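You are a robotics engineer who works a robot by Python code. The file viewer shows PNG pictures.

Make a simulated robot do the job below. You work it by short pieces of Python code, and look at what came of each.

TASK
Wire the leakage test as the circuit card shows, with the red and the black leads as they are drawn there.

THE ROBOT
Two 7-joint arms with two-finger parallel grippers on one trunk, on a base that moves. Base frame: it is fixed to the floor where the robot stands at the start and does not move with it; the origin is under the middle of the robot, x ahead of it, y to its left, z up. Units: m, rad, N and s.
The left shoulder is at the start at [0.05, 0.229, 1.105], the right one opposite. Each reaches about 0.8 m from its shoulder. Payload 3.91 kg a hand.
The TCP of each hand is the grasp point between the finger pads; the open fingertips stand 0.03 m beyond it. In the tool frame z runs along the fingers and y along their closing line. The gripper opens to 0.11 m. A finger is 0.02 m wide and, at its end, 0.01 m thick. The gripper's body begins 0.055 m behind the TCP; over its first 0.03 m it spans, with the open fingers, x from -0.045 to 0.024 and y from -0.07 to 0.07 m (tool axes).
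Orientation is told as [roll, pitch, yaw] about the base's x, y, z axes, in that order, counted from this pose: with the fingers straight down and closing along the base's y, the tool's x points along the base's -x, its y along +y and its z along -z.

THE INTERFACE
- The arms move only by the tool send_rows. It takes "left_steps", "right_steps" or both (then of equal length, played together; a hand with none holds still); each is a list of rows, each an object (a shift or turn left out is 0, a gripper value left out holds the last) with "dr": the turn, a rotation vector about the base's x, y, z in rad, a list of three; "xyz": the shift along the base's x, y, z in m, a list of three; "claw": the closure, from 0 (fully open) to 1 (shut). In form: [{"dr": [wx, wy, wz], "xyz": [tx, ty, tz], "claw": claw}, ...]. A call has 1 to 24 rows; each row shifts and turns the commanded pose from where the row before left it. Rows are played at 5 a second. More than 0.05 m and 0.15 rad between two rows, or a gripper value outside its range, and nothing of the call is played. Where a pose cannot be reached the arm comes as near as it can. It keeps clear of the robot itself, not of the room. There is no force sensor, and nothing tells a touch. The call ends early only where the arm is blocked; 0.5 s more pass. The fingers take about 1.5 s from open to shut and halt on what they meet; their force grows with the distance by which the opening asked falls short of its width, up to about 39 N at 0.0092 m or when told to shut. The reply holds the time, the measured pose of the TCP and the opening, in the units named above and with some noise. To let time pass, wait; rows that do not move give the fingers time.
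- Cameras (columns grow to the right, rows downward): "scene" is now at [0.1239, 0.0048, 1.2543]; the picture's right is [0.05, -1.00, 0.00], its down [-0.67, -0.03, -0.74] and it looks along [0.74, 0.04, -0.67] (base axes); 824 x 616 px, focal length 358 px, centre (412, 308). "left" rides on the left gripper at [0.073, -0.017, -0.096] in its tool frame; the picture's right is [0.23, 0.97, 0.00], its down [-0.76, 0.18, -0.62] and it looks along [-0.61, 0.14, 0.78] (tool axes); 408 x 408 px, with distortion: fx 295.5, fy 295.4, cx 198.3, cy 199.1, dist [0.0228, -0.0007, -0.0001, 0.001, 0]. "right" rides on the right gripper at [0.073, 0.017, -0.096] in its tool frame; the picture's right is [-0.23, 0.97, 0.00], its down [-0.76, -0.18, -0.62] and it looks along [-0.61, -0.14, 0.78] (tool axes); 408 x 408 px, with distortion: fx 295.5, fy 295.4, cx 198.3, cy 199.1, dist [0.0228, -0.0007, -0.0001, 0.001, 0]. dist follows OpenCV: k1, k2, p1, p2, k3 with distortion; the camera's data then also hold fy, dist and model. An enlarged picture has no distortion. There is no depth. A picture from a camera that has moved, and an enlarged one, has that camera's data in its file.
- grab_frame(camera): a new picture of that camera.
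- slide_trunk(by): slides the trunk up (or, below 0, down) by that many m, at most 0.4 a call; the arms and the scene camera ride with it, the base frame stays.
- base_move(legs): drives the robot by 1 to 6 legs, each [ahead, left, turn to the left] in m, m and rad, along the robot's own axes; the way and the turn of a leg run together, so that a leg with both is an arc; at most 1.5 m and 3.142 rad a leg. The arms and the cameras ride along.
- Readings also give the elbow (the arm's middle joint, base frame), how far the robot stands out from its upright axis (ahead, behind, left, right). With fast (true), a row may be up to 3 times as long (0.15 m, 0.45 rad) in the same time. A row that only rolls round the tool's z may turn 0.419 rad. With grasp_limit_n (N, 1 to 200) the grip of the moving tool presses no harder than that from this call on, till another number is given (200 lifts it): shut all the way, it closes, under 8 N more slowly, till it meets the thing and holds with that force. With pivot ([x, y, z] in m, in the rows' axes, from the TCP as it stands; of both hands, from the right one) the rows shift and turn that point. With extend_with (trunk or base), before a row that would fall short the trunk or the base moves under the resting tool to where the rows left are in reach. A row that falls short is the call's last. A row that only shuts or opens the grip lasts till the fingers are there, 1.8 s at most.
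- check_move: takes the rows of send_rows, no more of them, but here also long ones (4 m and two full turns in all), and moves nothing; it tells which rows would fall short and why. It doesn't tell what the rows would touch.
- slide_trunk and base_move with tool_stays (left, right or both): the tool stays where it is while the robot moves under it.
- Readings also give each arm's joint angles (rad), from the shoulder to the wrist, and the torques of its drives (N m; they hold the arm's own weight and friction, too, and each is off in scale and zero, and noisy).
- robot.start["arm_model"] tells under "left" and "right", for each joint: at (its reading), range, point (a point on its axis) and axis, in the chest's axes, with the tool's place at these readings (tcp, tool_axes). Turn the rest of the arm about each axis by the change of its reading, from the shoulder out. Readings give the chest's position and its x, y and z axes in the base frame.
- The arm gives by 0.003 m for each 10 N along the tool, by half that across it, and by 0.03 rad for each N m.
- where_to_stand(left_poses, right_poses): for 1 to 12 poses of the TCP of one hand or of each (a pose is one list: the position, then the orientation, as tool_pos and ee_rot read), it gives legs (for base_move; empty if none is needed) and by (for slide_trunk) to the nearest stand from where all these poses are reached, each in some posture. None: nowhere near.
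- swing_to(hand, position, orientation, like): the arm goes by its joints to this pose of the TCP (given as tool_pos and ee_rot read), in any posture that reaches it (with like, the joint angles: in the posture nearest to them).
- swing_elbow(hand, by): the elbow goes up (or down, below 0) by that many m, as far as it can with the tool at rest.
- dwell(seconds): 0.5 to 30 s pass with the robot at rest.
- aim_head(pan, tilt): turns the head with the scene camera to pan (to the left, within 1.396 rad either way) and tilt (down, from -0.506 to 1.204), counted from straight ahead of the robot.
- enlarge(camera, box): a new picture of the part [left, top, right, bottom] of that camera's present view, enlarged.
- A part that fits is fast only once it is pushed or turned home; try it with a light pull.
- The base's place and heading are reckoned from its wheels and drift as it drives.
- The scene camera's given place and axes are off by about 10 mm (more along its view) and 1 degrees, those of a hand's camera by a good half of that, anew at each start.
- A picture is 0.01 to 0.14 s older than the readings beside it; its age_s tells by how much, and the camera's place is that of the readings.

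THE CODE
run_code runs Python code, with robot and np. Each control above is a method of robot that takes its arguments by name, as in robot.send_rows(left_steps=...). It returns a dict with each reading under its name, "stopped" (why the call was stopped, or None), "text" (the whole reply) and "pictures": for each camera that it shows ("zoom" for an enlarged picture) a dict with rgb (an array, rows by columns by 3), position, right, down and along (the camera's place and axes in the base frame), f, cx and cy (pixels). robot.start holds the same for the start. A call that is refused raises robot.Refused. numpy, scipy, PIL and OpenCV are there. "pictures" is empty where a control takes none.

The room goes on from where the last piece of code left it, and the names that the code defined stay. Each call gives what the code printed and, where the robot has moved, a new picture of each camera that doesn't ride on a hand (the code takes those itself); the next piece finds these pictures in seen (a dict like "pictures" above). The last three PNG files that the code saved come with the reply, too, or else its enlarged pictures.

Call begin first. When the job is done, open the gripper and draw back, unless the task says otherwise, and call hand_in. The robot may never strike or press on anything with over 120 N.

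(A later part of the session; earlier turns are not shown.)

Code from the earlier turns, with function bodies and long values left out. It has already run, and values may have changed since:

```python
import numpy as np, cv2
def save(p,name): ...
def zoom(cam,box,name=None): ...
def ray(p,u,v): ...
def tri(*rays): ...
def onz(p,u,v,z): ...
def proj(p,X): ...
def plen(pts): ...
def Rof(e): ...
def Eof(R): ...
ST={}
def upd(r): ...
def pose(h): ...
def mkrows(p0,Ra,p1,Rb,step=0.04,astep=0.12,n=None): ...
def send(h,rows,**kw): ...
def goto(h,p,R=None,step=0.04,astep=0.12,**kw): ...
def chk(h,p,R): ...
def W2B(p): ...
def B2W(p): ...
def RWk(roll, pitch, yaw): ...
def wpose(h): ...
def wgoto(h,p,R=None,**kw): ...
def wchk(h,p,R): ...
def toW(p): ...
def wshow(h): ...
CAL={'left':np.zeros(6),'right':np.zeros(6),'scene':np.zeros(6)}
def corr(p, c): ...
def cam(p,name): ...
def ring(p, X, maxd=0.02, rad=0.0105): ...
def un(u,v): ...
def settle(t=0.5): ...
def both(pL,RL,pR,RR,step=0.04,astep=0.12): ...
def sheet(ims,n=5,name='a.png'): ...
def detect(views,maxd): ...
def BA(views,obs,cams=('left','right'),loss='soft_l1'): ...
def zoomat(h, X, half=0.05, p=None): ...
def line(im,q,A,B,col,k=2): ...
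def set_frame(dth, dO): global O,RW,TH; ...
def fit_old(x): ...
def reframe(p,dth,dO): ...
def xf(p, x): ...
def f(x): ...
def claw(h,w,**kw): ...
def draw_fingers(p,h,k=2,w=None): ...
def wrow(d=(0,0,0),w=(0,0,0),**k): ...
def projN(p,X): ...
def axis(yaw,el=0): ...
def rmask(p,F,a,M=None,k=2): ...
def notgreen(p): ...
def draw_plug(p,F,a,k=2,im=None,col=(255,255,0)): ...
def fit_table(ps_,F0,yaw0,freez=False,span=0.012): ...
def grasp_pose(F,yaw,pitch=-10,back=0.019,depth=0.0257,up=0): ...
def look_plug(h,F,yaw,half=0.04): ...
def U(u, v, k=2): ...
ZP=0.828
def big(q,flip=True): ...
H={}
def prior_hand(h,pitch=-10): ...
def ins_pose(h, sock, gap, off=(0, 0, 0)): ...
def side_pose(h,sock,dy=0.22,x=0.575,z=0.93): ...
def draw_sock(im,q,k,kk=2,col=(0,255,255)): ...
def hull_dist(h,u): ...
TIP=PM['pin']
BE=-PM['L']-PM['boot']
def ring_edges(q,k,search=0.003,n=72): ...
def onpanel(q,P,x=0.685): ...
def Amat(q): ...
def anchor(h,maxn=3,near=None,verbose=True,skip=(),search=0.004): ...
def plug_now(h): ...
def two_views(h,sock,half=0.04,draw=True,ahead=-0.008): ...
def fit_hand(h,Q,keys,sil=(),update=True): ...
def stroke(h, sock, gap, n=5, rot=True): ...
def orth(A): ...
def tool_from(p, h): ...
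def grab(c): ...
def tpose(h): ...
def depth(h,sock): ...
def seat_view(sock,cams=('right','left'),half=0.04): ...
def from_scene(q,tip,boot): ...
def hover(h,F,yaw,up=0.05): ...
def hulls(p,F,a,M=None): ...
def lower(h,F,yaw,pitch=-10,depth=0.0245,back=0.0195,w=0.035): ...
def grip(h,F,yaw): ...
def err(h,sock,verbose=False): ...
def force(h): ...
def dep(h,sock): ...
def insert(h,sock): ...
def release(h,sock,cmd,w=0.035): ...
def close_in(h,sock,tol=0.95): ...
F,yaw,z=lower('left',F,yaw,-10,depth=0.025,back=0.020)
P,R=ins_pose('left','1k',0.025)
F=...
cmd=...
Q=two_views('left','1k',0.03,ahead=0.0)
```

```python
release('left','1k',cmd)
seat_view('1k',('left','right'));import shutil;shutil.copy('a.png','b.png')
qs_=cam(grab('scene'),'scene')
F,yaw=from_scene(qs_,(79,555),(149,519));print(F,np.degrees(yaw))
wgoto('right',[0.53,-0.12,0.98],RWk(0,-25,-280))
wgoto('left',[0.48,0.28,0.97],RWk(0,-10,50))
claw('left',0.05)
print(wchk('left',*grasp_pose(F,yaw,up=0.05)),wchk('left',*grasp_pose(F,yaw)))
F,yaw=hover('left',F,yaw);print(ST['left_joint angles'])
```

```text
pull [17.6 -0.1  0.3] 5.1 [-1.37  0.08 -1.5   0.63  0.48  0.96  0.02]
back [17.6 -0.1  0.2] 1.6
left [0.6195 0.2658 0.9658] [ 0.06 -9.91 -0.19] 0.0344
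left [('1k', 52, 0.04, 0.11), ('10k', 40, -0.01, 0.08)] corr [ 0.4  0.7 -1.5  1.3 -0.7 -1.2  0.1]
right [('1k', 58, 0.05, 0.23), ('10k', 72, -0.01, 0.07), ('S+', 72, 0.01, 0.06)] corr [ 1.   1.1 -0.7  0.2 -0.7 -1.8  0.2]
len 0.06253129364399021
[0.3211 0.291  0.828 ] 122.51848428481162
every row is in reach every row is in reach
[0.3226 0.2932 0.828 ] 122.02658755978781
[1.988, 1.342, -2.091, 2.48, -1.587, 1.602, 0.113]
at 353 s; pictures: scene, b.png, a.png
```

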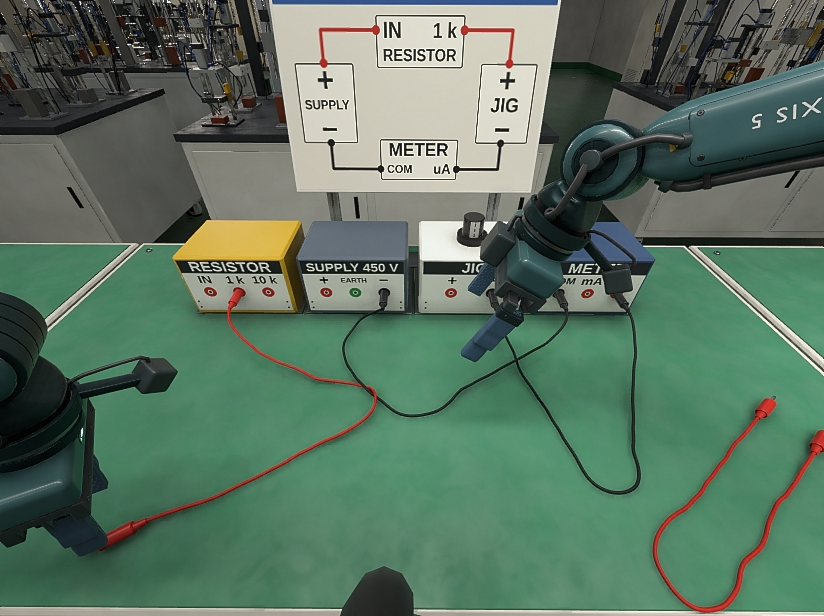

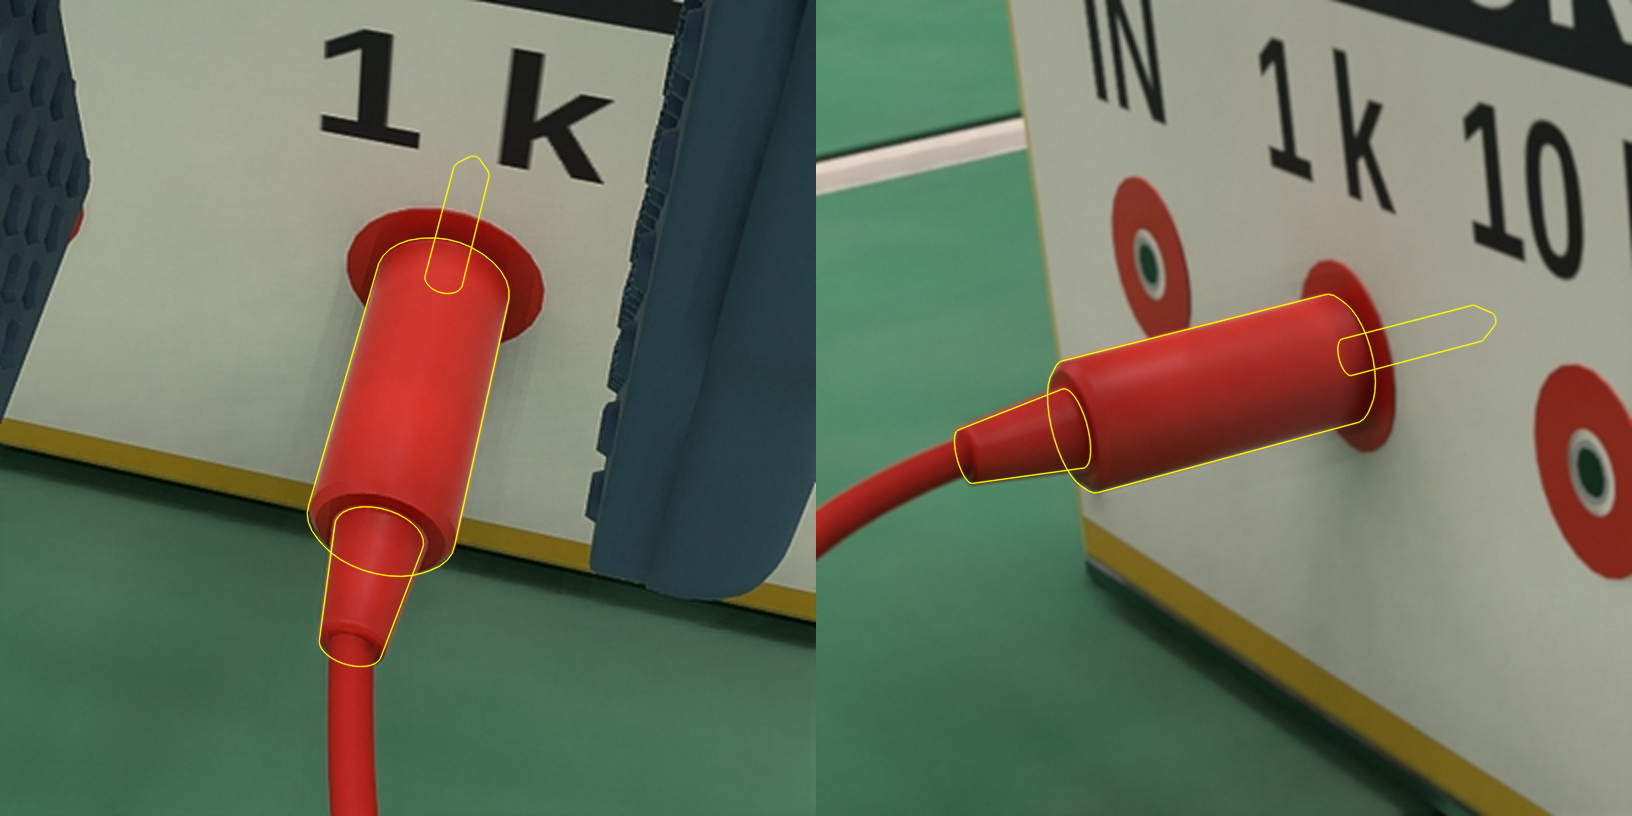

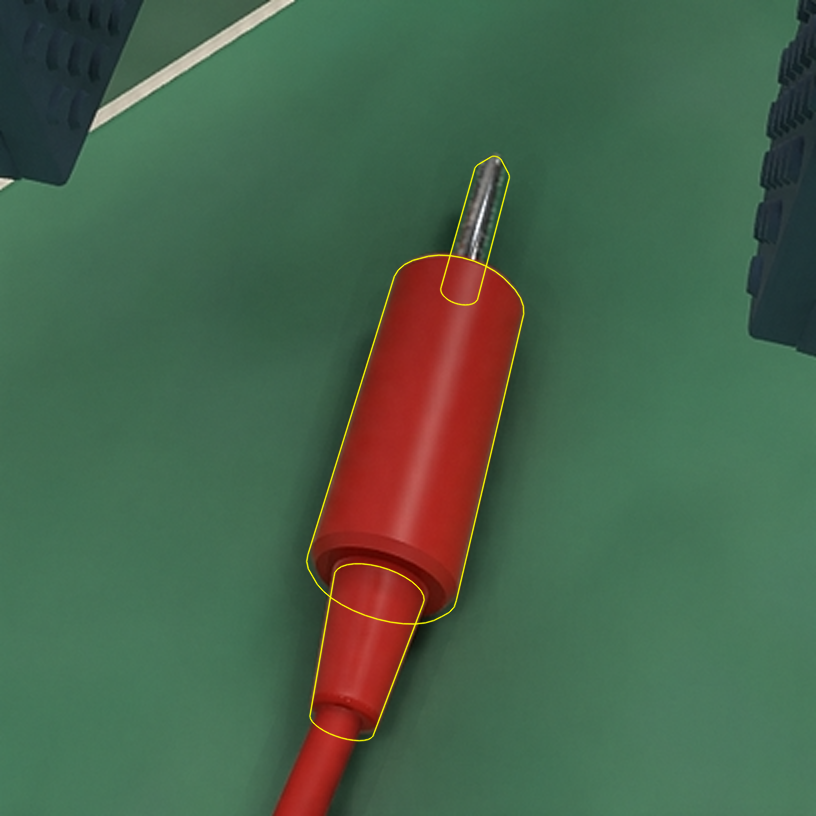

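```python
F,yaw,z=lower('left',F,yaw,-10,depth=0.024,back=0.019)
grip('left',F,yaw);H['left']['F']+=np.array([-0.0015,0,0.0018])
send('left',[wrow((0,0,0.005))]*2+[wrow((0.01,-0.005,0.015))]*4)
wgoto('right',side_pose('right','J+',z=0.945,dy=0.23)[0],side_pose('right','J+')[1])
wgoto('left',[0.38,0.10,0.925],RWk(0,-10,70),step=0.025,astep=0.1)
wgoto('left',[0.45,-0.06,0.925],RWk(0,-10,15),step=0.025,astep=0.1);settle()
print(wchk('left',*ins_pose('left','J+',-0.027)))
```

```text
[0.3226 0.2915 0.828 ] 122.07952886430391
target [0.3349 0.2719 0.8516] cam [0.3349 0.2702 0.852 ] read [0.3339 0.2714 0.8511] plug in tool [-0.0198 -0.0014  0.0279] 121.88093528649954 [5.87, -1.31, 2.93, 1.47, 0.01, 0.24, -0.07]
left [0.3338 0.2714 0.8511] [  0.23 -10.2  121.91] 0.012
{'F': array([-0.0197,  0.    ,  0.0279]), 'a': array([-0.9841,  0.    ,  0.1774])}
every row is in reach
at 366 s; pictures: scene, 1039_zoom.png, 1043_zoom.png
```

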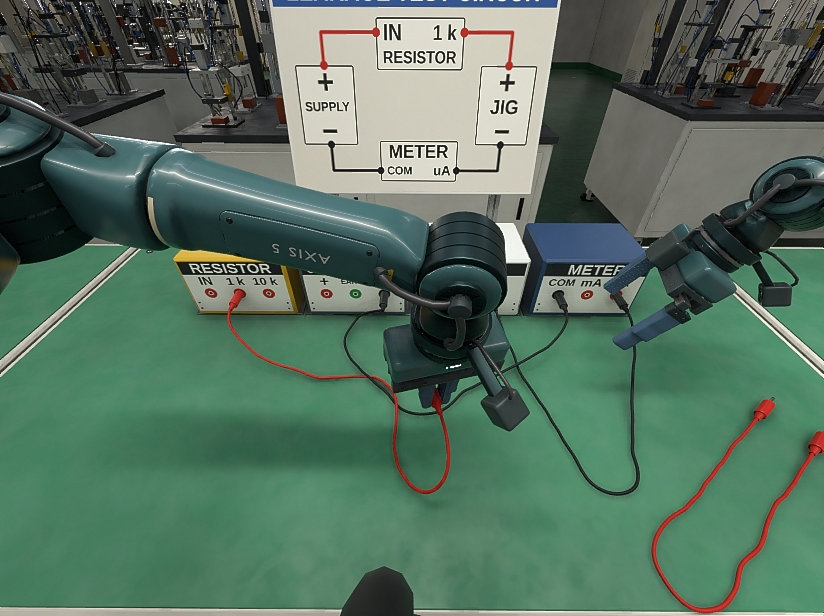

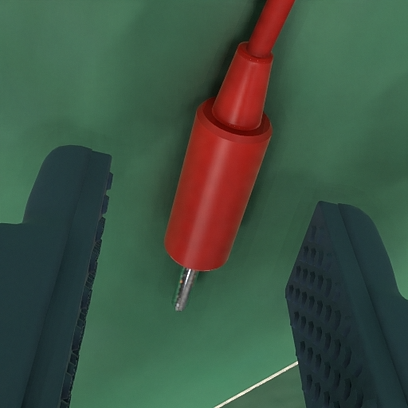

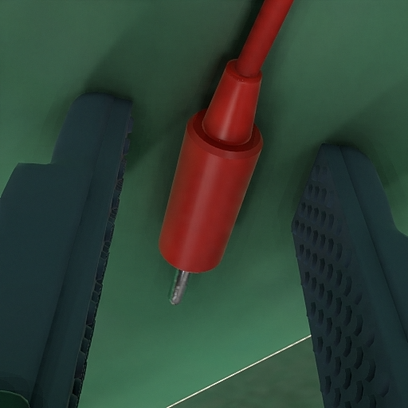

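```python
P,R=ins_pose('left','J+',0.025)
wgoto('left',P+[-0.03,0,0.008],R,step=0.02,astep=0.1);wgoto('left',P,R,step=0.01);settle()
Q=two_views('left','J+',0.04);print(ST['left_joint angles'])
```

```text
left [('J+', 16, -0.03, 0.05), ('J-', 47, -0.02, 0.04), ('S-', 49, 0.06, 0.18)] corr [ 0.2 -0.3 -1.6  0.5 -0.2 -1.3  0.1]
right [('J+', 72, 0.05, 0.11), ('J-', 51, -0.02, 0.09), ('S-', 55, -0.01, 0.11)] corr [-0.4  2.3 -0.9 -0.9 -0.4 -1.6  0.2]
tip-sock mm [-25.1  -1.1   1.1]
[1.639, -0.099, -1.763, 1.0, -1.567, 1.36, -2.032]
at 370 s; pictures: scene, a.png
```

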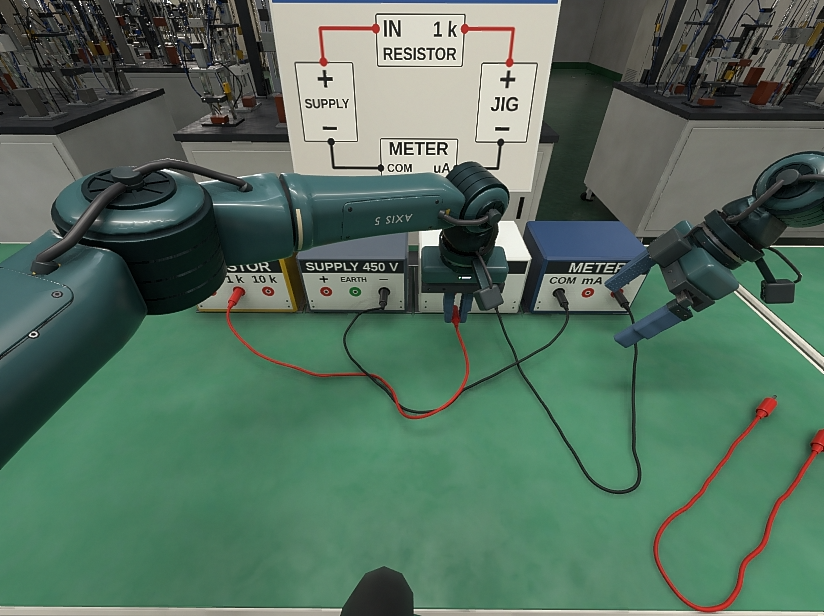

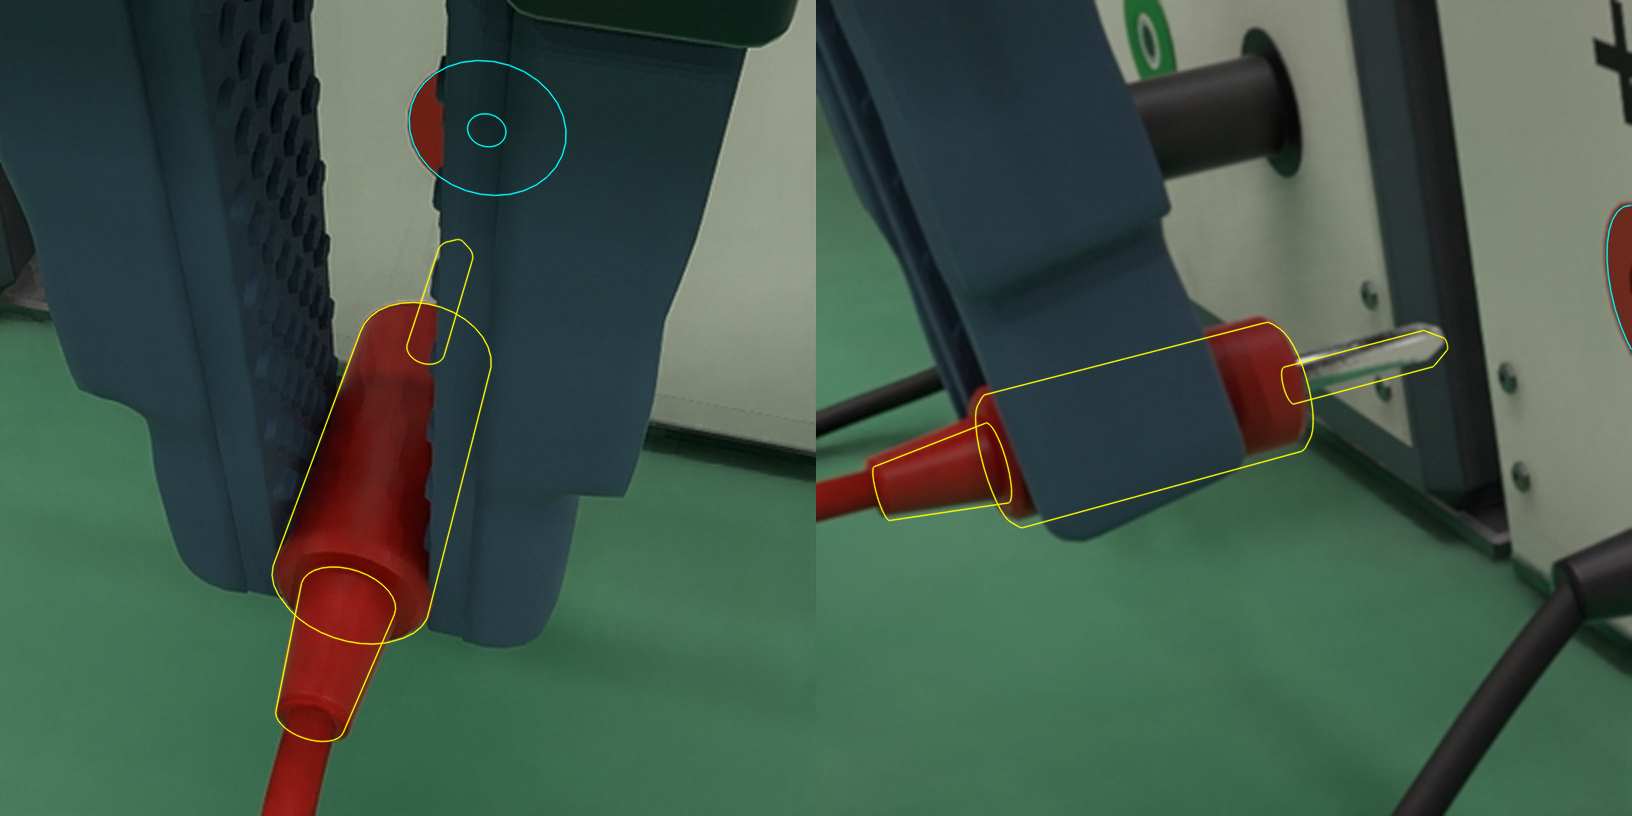

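```python
F,a=fit_hand('left',Q,[(1,TIP,1444,339),(1,BE,873,487),(0,BE,311,718)],[(0,1,412,301),(0,1,364,324),(0,1,275,572),(1,1,1307,410),(1,1,1215,326),(1,1,1262,448),(1,1,1018,519),(0,2,288,660),(0,2,374,668)])
stroke('left','J+',0.008)
Q=two_views('left','J+',0.035,ahead=0.0)
```

```text
d [-0.61 -0.48  1.13 -0.07 -0.09] res [ 2.1  1.2 -0.7  1.2 -0.5 -1.1  1.9 -0.7  0.7  0.1  0.2  3.2 -0.3  0.1
 -0.2 -0.2 -0.2]
tip [ 0.6592 -0.1016  0.8781] yaw,el [-0.11 -0.05]
{'F': array([-0.0208, -0.0005,  0.0285]), 'a': array([-0.9838, -0.0015,  0.1792])}
left [('J+', 22, 0.01, 0.04), ('J-', 45, -0.02, 0.05), ('S-', 52, 0.05, 0.18)] corr [ 0.2  0.2 -1.3  0.8 -0.4 -1.   0.1]
right [('J+', 72, 0.04, 0.12), ('J-', 52, -0.04, 0.12), ('COM', 39, 0.04, 0.18)] corr [ 0.2  1.2 -0.9 -0.5 -0.2 -1.4  0.2]
tip-sock mm [-8.3  0.5 -1.1]
at 372 s; pictures: scene, a.png
```

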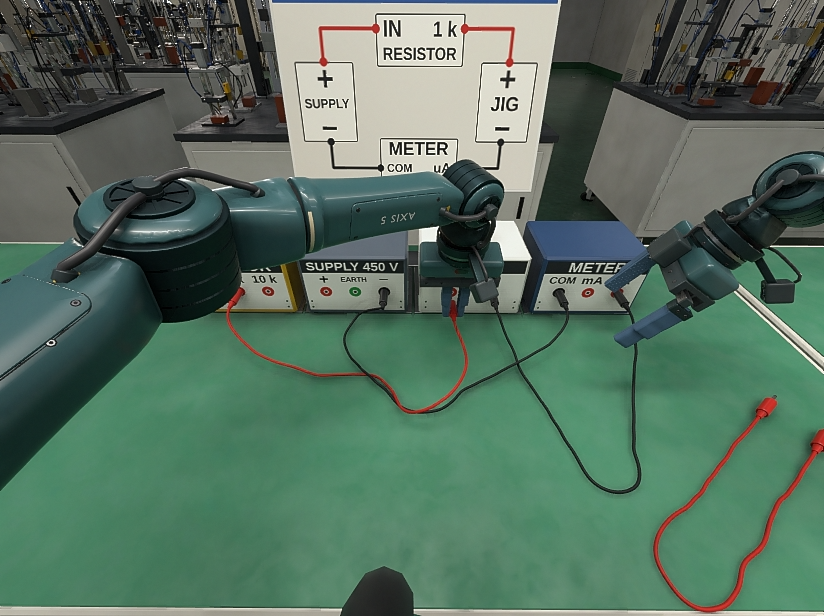

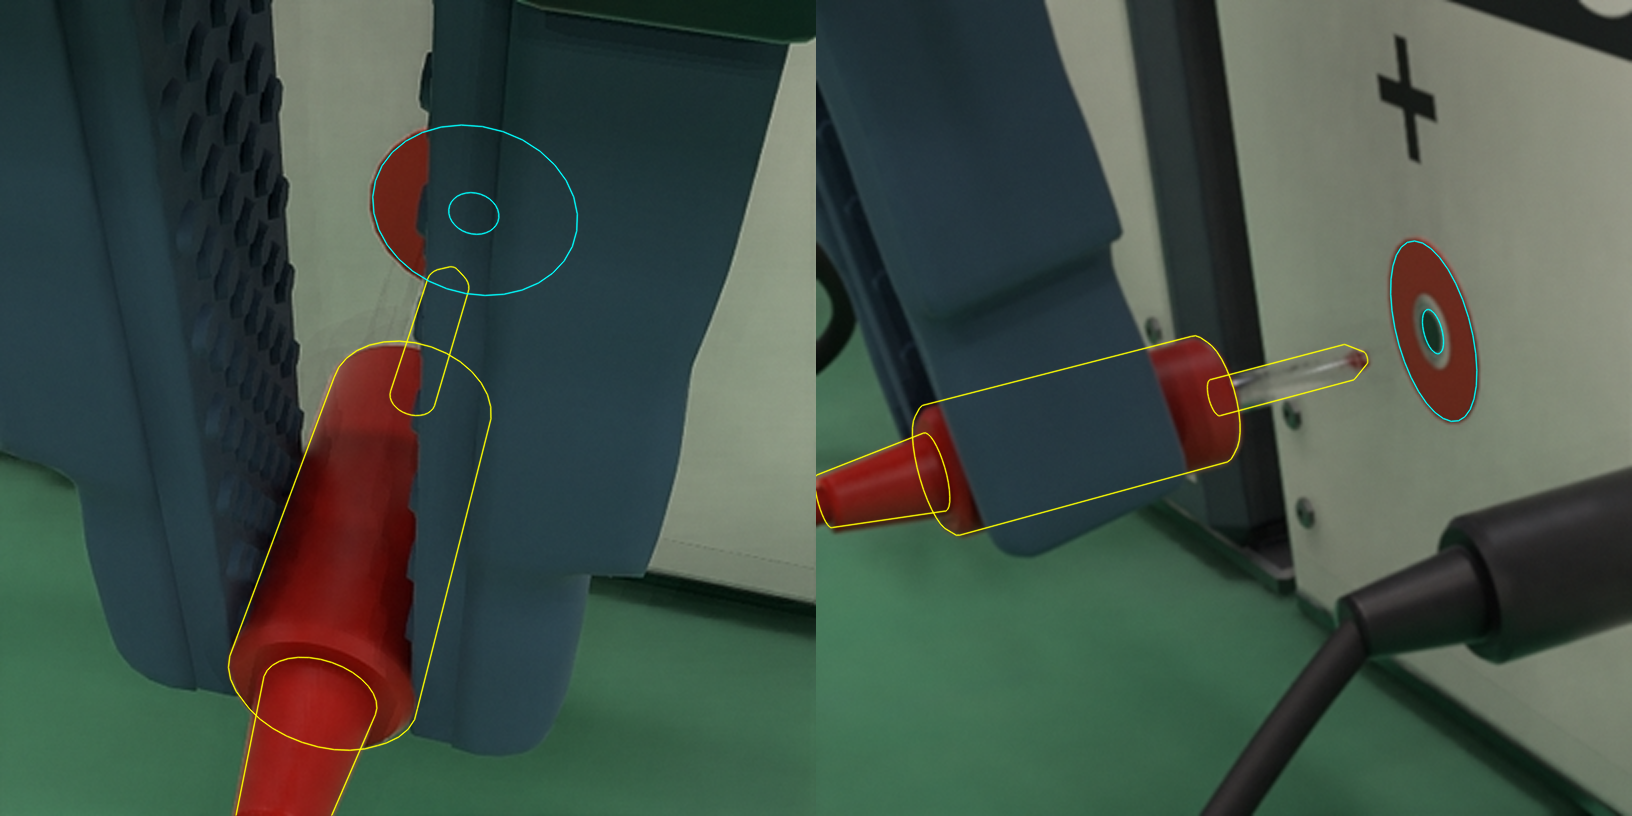

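```python
ok=False
if close_in('left','J+'):
    ok,cmd=insert('left','J+');print(ok)
Q=two_views('left','J+',0.03,ahead=0.0);print(ST['left_joint angles'])
```

```text
tip [-3.1  0.2  0.1] yaw/el [-0.1 -0.1]
cmd 6.0 [ 5.  -0.5  0.5] N 2.6
cmd 11.0 [10.  -0.5  0.5] N 2.9
cmd 15.0 [11.9 -0.5  0.5] N 6.9
cmd 18.0 [13.1 -0.6  0.4] N 10.1
cmd 20.5 [16.6 -0.5  0.5] N 8.8
cmd 22.5 [17.6 -0.5  0.5] N 11.7
cmd 24.0 [17.6 -0.4  0.4] N 17.6
True
left [('J-', 33, 0.02, 0.12), ('S-', 34, 0.05, 0.22)] corr [-0.4  0.8 -2.4  0.9  0.7 -1.   0.1]
right [('J+', 27, 0.09, 0.12), ('J-', 53, 0.0, 0.12), ('S-', 10, 0.01, 0.4)] corr [ 1.2  1.7 -1.2 -0.4 -0.2 -1.2  0.1]
tip-sock mm [17.6 -0.4  0.4]
[1.588, -0.258, -1.745, 0.576, -1.536, 1.386, -2.299]
at 382 s; pictures: scene, a.png
```

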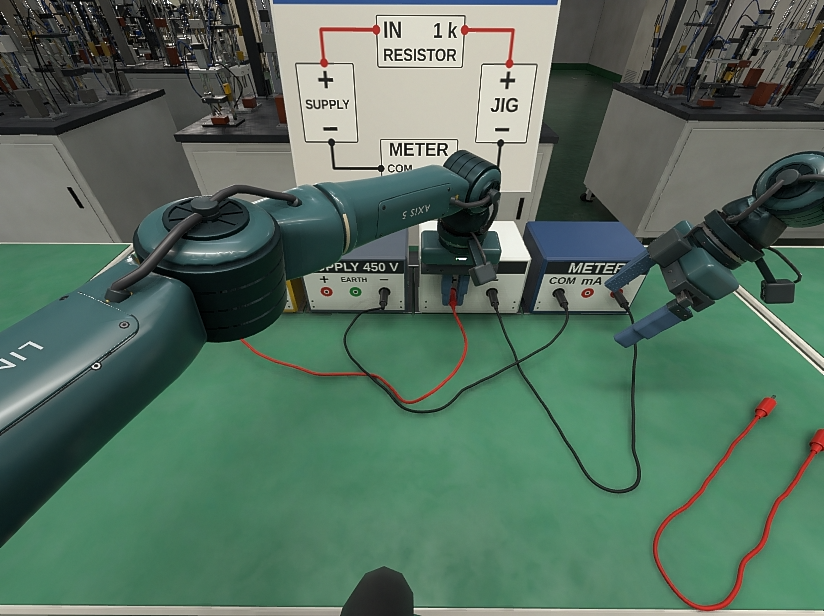

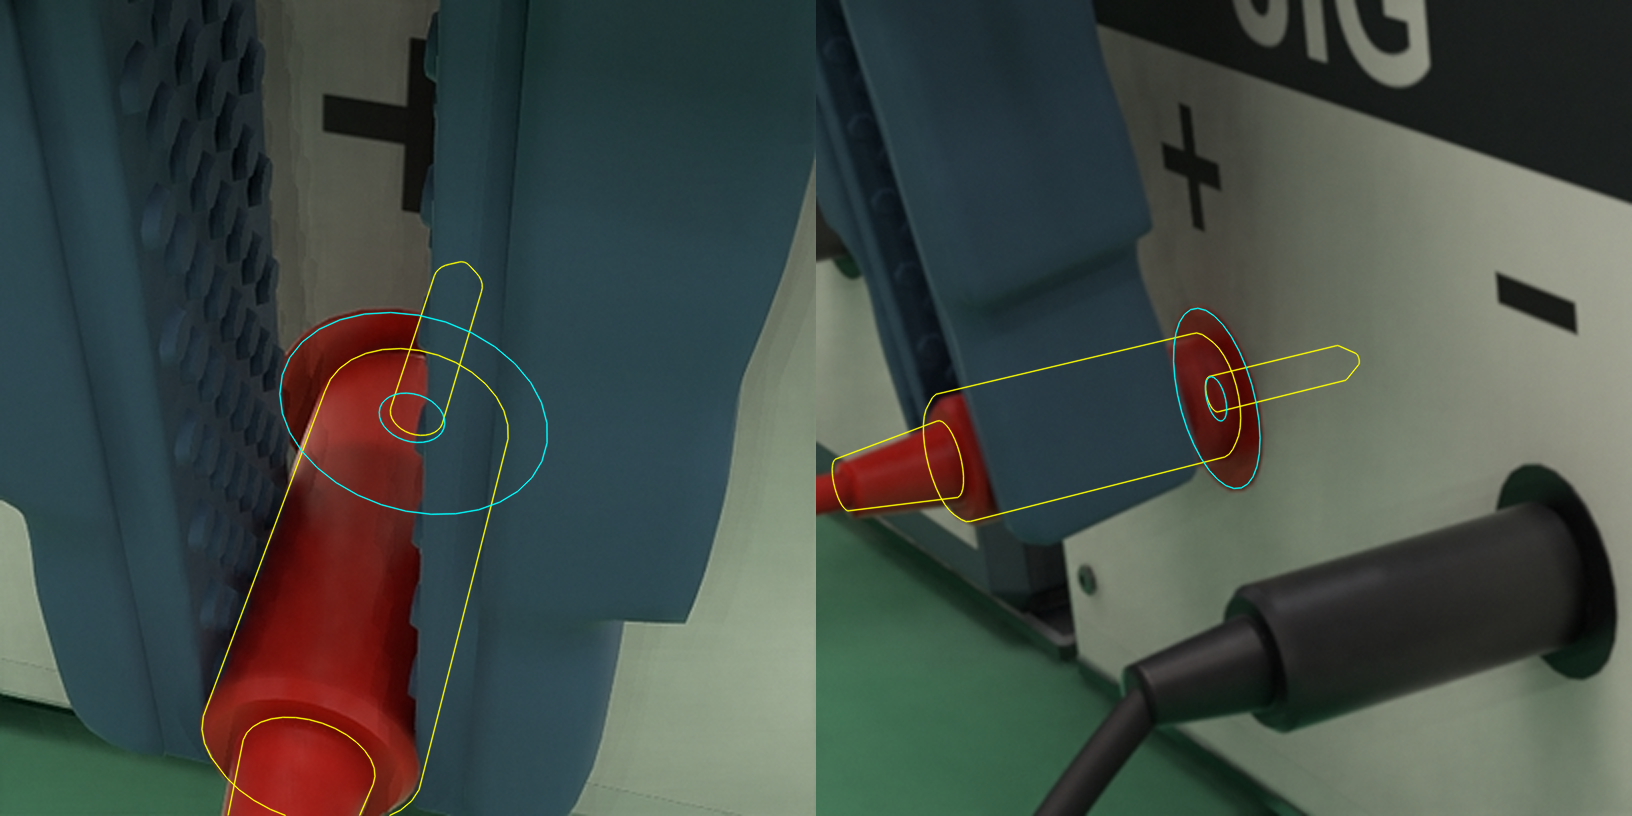

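```python
release('left','J+',cmd)
seat_view('J+',('left','right'))
wgoto('left',[0.50,0.10,1.0],RWk(0,-10,0))
wgoto('right',[0.50,-0.30,1.02],RWk(0,-10,-200));wgoto('right',[0.48,-0.28,1.05],RWk(0,-5,-60))
upd(robot.aim_head(pan=-0.5,tilt=0.737))
```

```text
pull [17.7 -0.5  0.4] 2.7 [-0.36 -0.08 -1.06  0.34  0.21  0.54  0.05]
back [17.6 -0.4  0.5] 5.0
left [ 0.6189 -0.0999  0.9644] [  0.17 -10.37  -0.13] 0.0348
left [('J+', 52, 0.0, 0.1), ('J-', 49, -0.01, 0.09), ('S-', 49, 0.05, 0.15)] corr [-0.3  0.5 -2.4  0.3  0.1 -1.1  0.1]
right [('J+', 57, 0.03, 0.16), ('J-', 53, 0.02, 0.13), ('S-', 55, 0.01, 0.15)] corr [-0.3  3.9 -1.  -1.1 -0.6 -2.1  0.2]
at 398 s; pictures: scene, a.png
```

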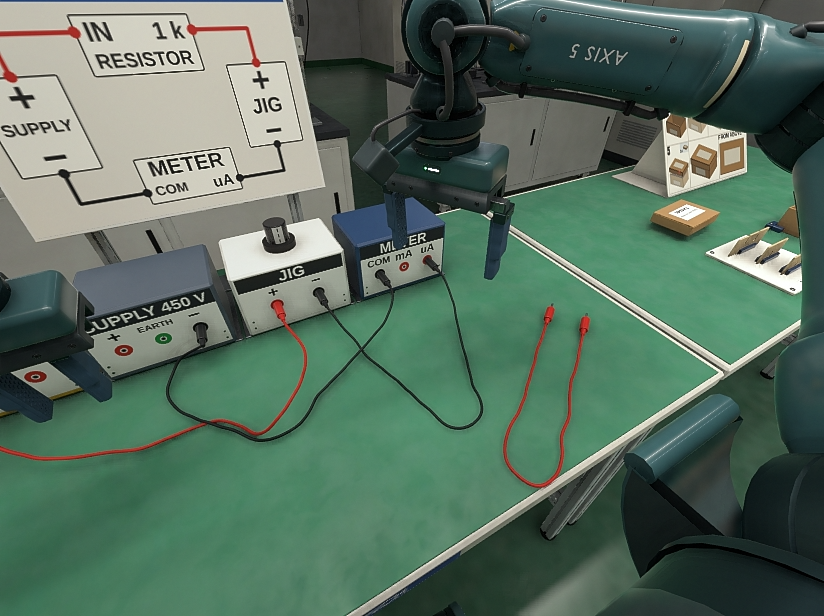

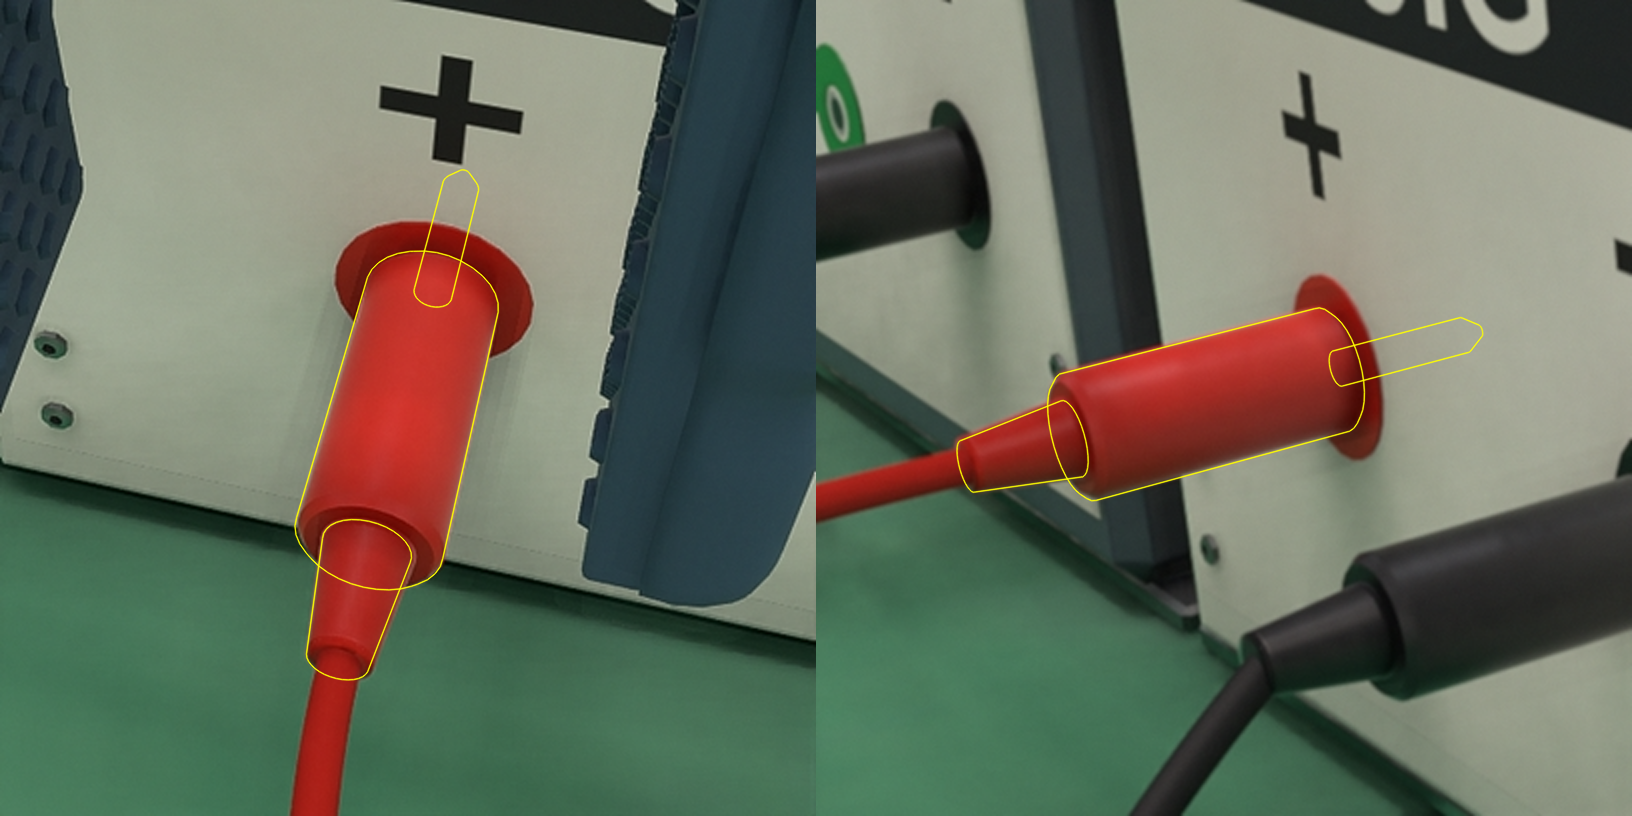

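```python
qs_=cam(grab('scene'),'scene')
F3,y3=from_scene(qs_,(552,303),(546,325));F4,y4=from_scene(qs_,(587,313),(583,336));print(F3,np.degrees(y3),F4,np.degrees(y4))
upd(robot.aim_head(pan=-0.2,tilt=0.737))
wgoto('left',[0.48,0.33,1.0],RWk(0,-10,40))
def rev_pose(F,yaw,up=0,depth=0.0255,back=0.016):
    R=RWk(0,0,np.degrees(yaw)-180);return F-axis(yaw)*back-R[:,2]*depth+[0,0,up],R
claw('right',0.05)
wgoto('right',[0.48,-0.42,0.98],RWk(0,0,-150))
print(wchk('right',*rev_pose(F3,y3,0.05)),wchk('right',*rev_pose(F3,y3)))
wgoto('right',*rev_pose(F3,y3,0.05));settle()
F3,y3,z=look_plug('right',F3,y3);print(F3,np.degrees(y3));sheet([draw_plug(z,F3,axis(y3))[::-1,::-1]],1)
print(wchk('right',*rev_pose(np.array([0.345,0.06,ZP]),np.radians(80))))
```

```text
len 0.06618324553519254
len 0.06520137915889074
[ 0.4988 -0.5412  0.828 ] -53.654167618568955 [ 0.4483 -0.5769  0.828 ] -54.31829467098799
every row is in reach every row is in reach
[ 0.4964 -0.5385  0.828 ] -55.25860213599001
every row is in reach
at 409 s; pictures: scene, a.png
```

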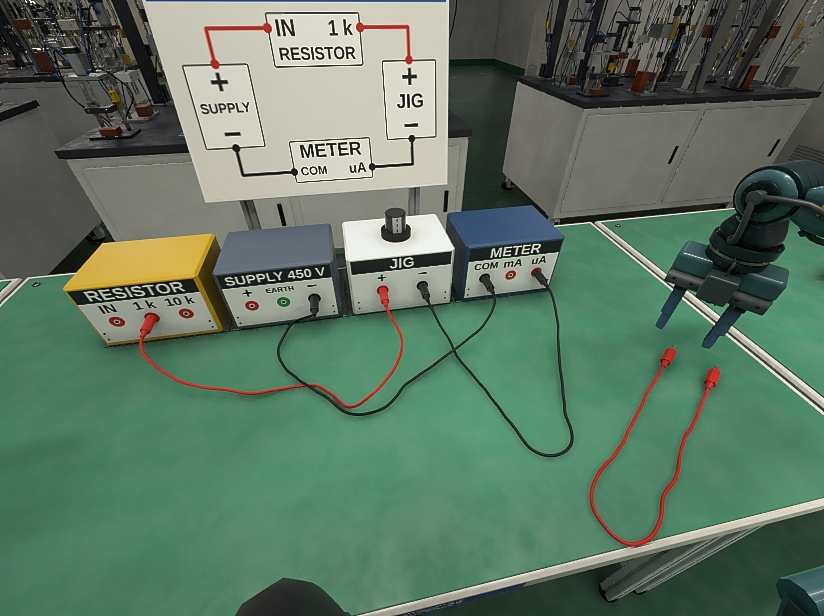

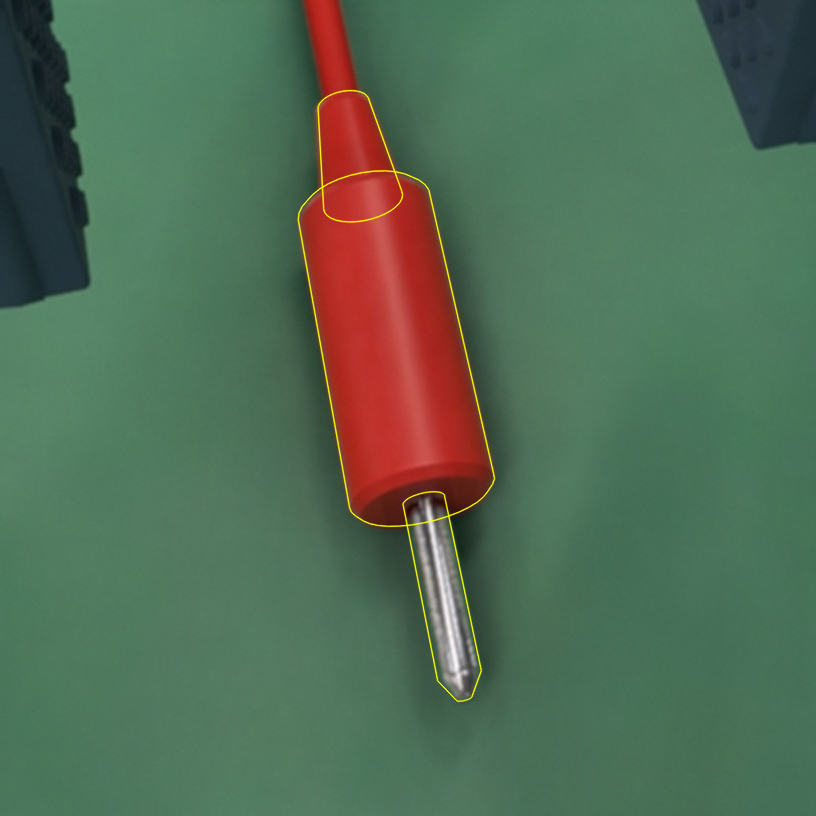

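```python
def pick_rev(h,F,yaw):
    claw(h,0.035);wgoto(h,*rev_pose(F,yaw,0.014),step=0.02);settle()
    F,yaw,z=look_plug(h,F,yaw)
    wgoto(h,*rev_pose(F,yaw),step=0.004);settle();wshow(h)
    claw(h,0.018);claw(h,0.0);wshow(h);zg=wpose(h)[0][2]
    z=corr(zoomat(h,F-axis(yaw)*0.013,0.04),CAL[h]);sheet([big(z)],1)
    send(h,[wrow((0,0,0.005))]*2+[wrow((0,0,0.015))]*4);return zg
zg=pick_rev('right',F3,y3)
for p_,yw in(([0.52,-0.40,0.925],-10),([0.50,-0.22,0.925],35),([0.43,-0.06,0.925],65),([0.35,0.04,0.915],85)):
    r=wgoto('right',p_,RWk(0,0,yw-180),step=0.02,astep=0.1)
    if r.get('bad'): break
settle();wshow('right')
```

```text
right [ 0.4869 -0.526   0.855 ] [  0.    -0.11 124.54] 0.0352
right [ 0.4869 -0.526   0.855 ] [  0.    -0.11 124.54] 0.0125
right [0.3498 0.04   0.9164] [  0.17   0.17 -95.18] 0.0125
at 425 s; pictures: scene, a.png
```

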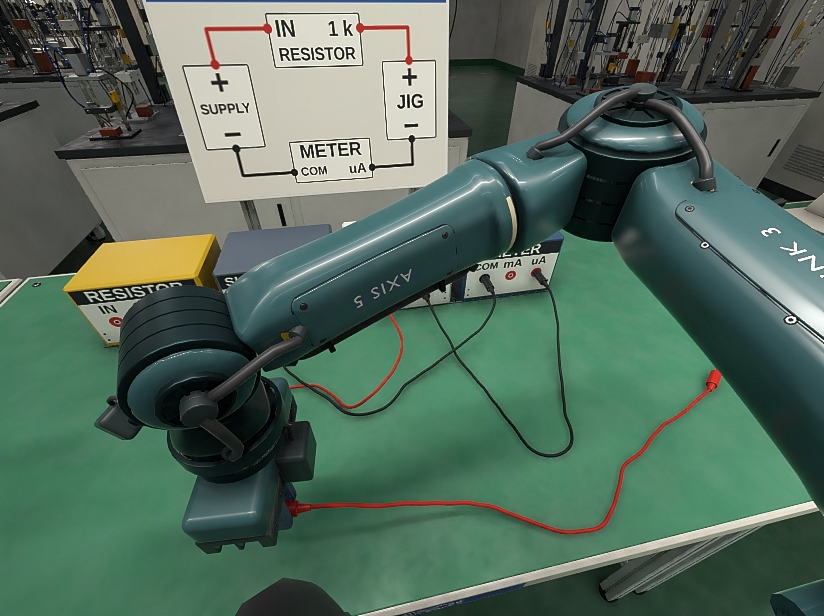

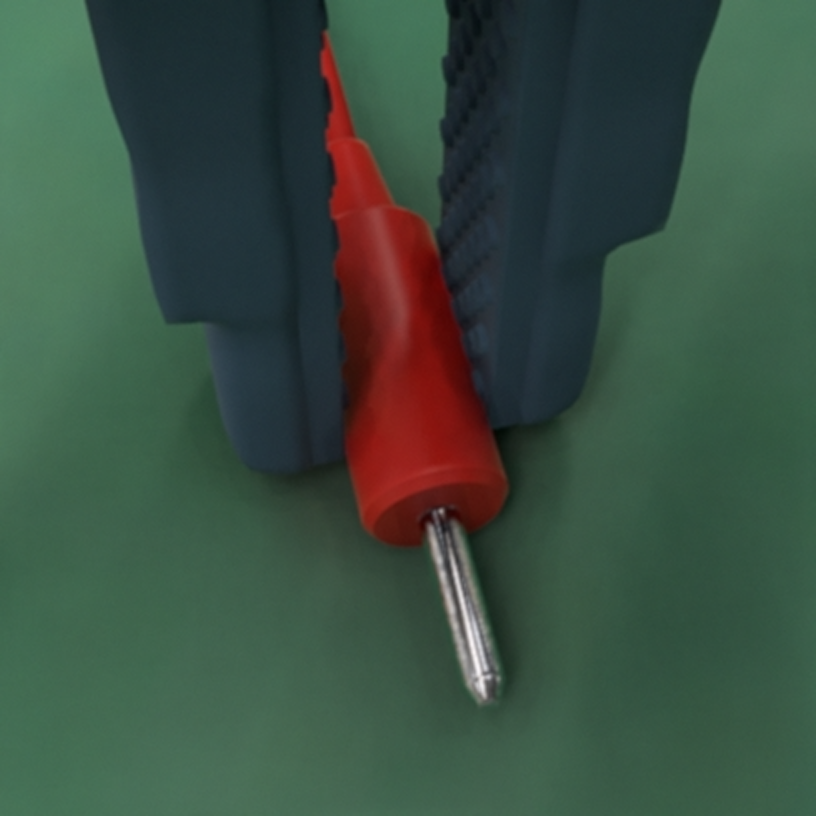

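```python
def put(h,xy,yw,zg):
    wgoto(h,[*xy,zg+0.012],RWk(0,0,yw-180),step=0.015);settle()
    wgoto(h,[*xy,zg],RWk(0,0,yw-180),step=0.004);settle();wshow(h)
    claw(h,0.02);claw(h,0.04);settle();send(h,[wrow((0,0,0.01))]*2+[wrow((0,0,0.025))]*3)
put('right',(0.35,0.06),85,zg-0.0005)
wgoto('right',[0.45,-0.35,0.97],RWk(0,0,-180));claw('right',0.05)
wgoto('right',*rev_pose(F4,y4,0.05));settle()
F4,y4,z=look_plug('right',F4,y4);print(F4,np.degrees(y4));sheet([draw_plug(z,F4,axis(y4))[::-1,::-1]],1)
```

```text
right [0.3484 0.0597 0.8538] [  0.06  -0.11 -95.18] 0.0125
[ 0.4437 -0.5717  0.828 ] -58.43422001719191
at 437 s; pictures: scene, a.png
```

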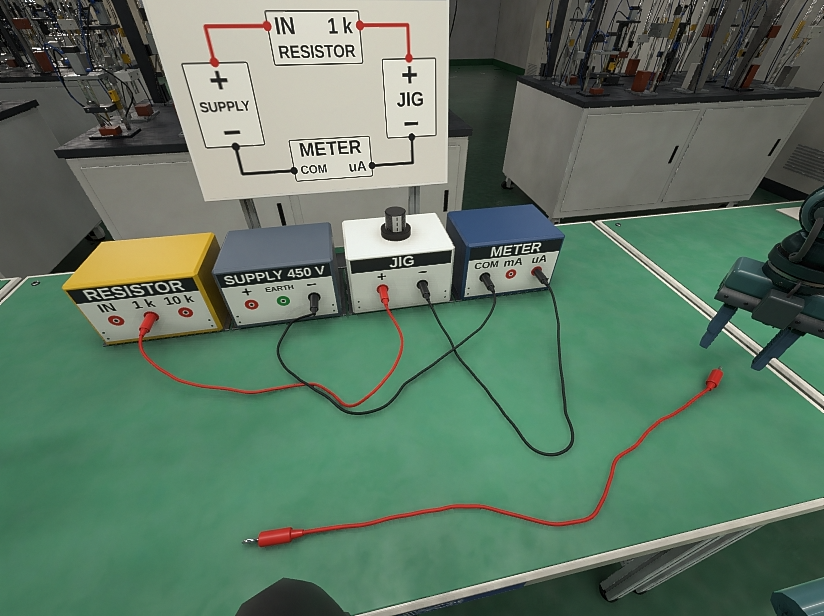

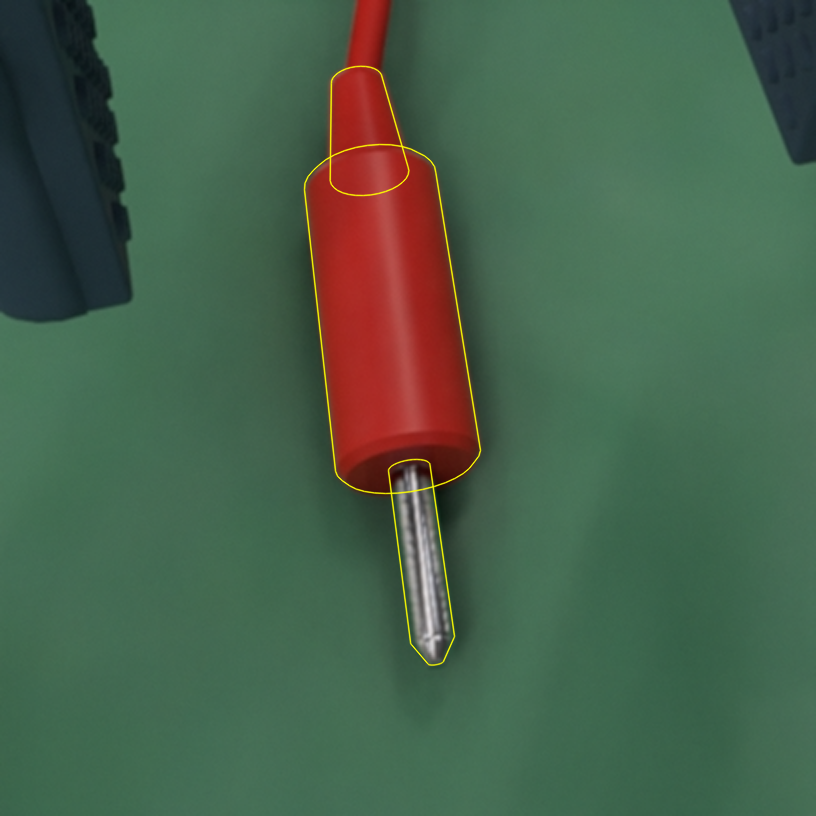

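```python
zg=pick_rev('right',F4,y4)
for p_,yw in(([0.52,-0.42,0.935],-20),([0.54,-0.25,0.935],15),([0.50,-0.06,0.93],55),([0.425,0.05,0.915],80)):
    r=wgoto('right',p_,RWk(0,0,yw-180),step=0.02,astep=0.1)
    if r.get('bad'): break
settle();wshow('right')
if not r.get('bad'):
    put('right',(0.425,0.07),80,zg-0.0005)
    wgoto('right',[0.48,-0.20,0.99],RWk(0,-10,-190));claw('right',0.11);wgoto('right',[0.53,-0.16,0.98],RWk(0,-28,-283))
upd(robot.aim_head(pan=0,tilt=0.737))
```

```text
right [ 0.4352 -0.5589  0.8551] [ -0.     0.11 121.45] 0.0354
right [ 0.4352 -0.559   0.8552] [ -0.     0.11 121.45] 0.0116
right [0.4264 0.051  0.9129] [   0.11    0.06 -100.23] 0.0116
right [0.4253 0.0691 0.8569] [ -0.23   0.   -99.88] 0.0116
at 469 s; pictures: scene, a.png
```

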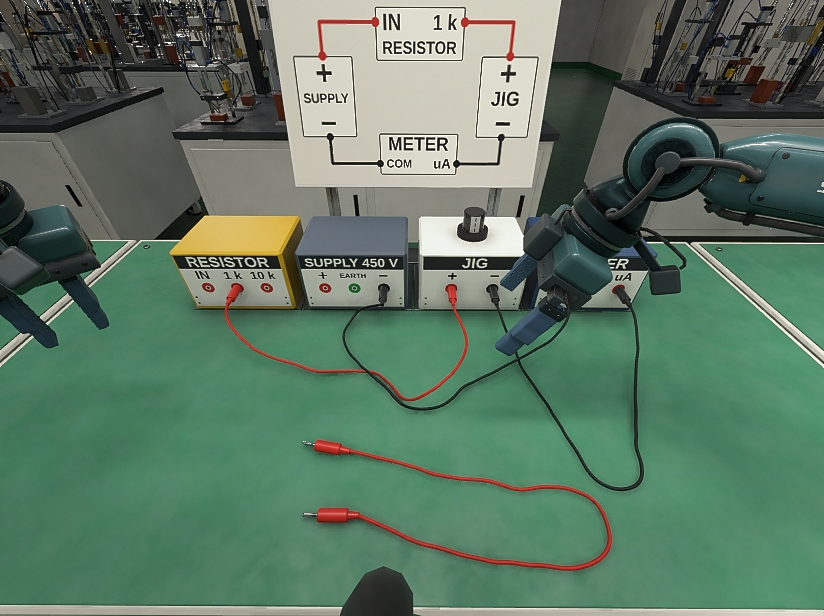

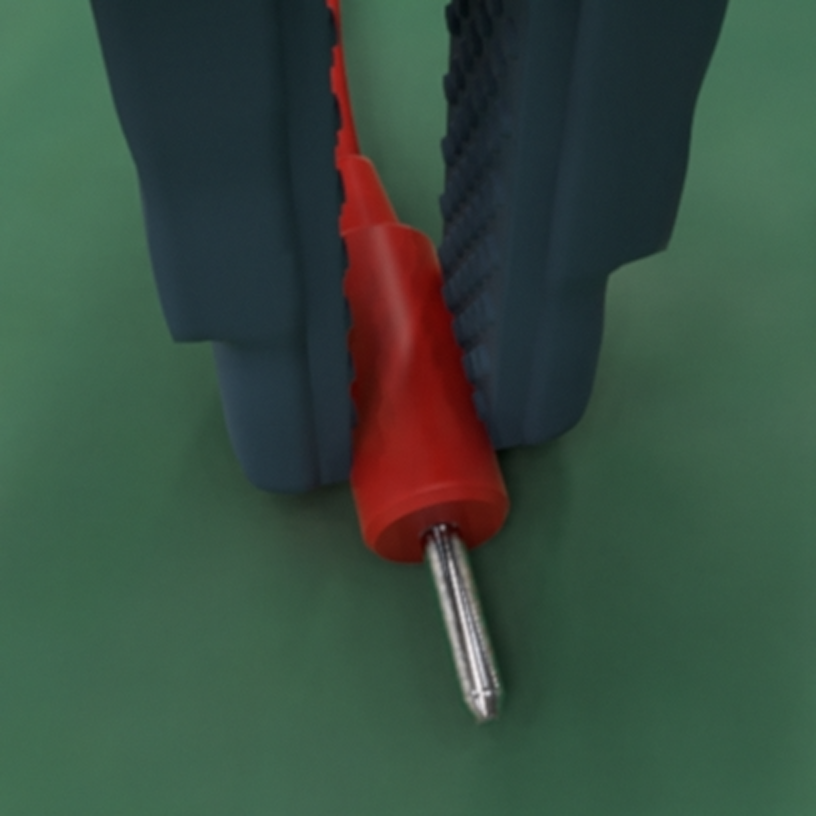

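```python
print(ST['chest position'])
qs_=cam(grab('scene'),'scene')
F,yaw=from_scene(qs_,(303,442),(350,451));print(F,np.degrees(yaw))
claw('left',0.05)
print(wchk('left',*grasp_pose(F,yaw,up=0.05)),wchk('left',*grasp_pose(F,yaw)))
F,yaw=hover('left',F,yaw);print(ST['left_joint angles'])
```

```text
[0.2072, 0.0086, 1.0996]
len 0.06204286030409256
[0.4282 0.0864 0.828 ] 79.18595309411165
every row is in reach every row is in reach
[0.4279 0.0844 0.828 ] 79.93576273862777
[1.772, 0.454, -1.803, 2.063, -1.511, 1.539, -0.168]
at 472 s; pictures: scene, a.png
```

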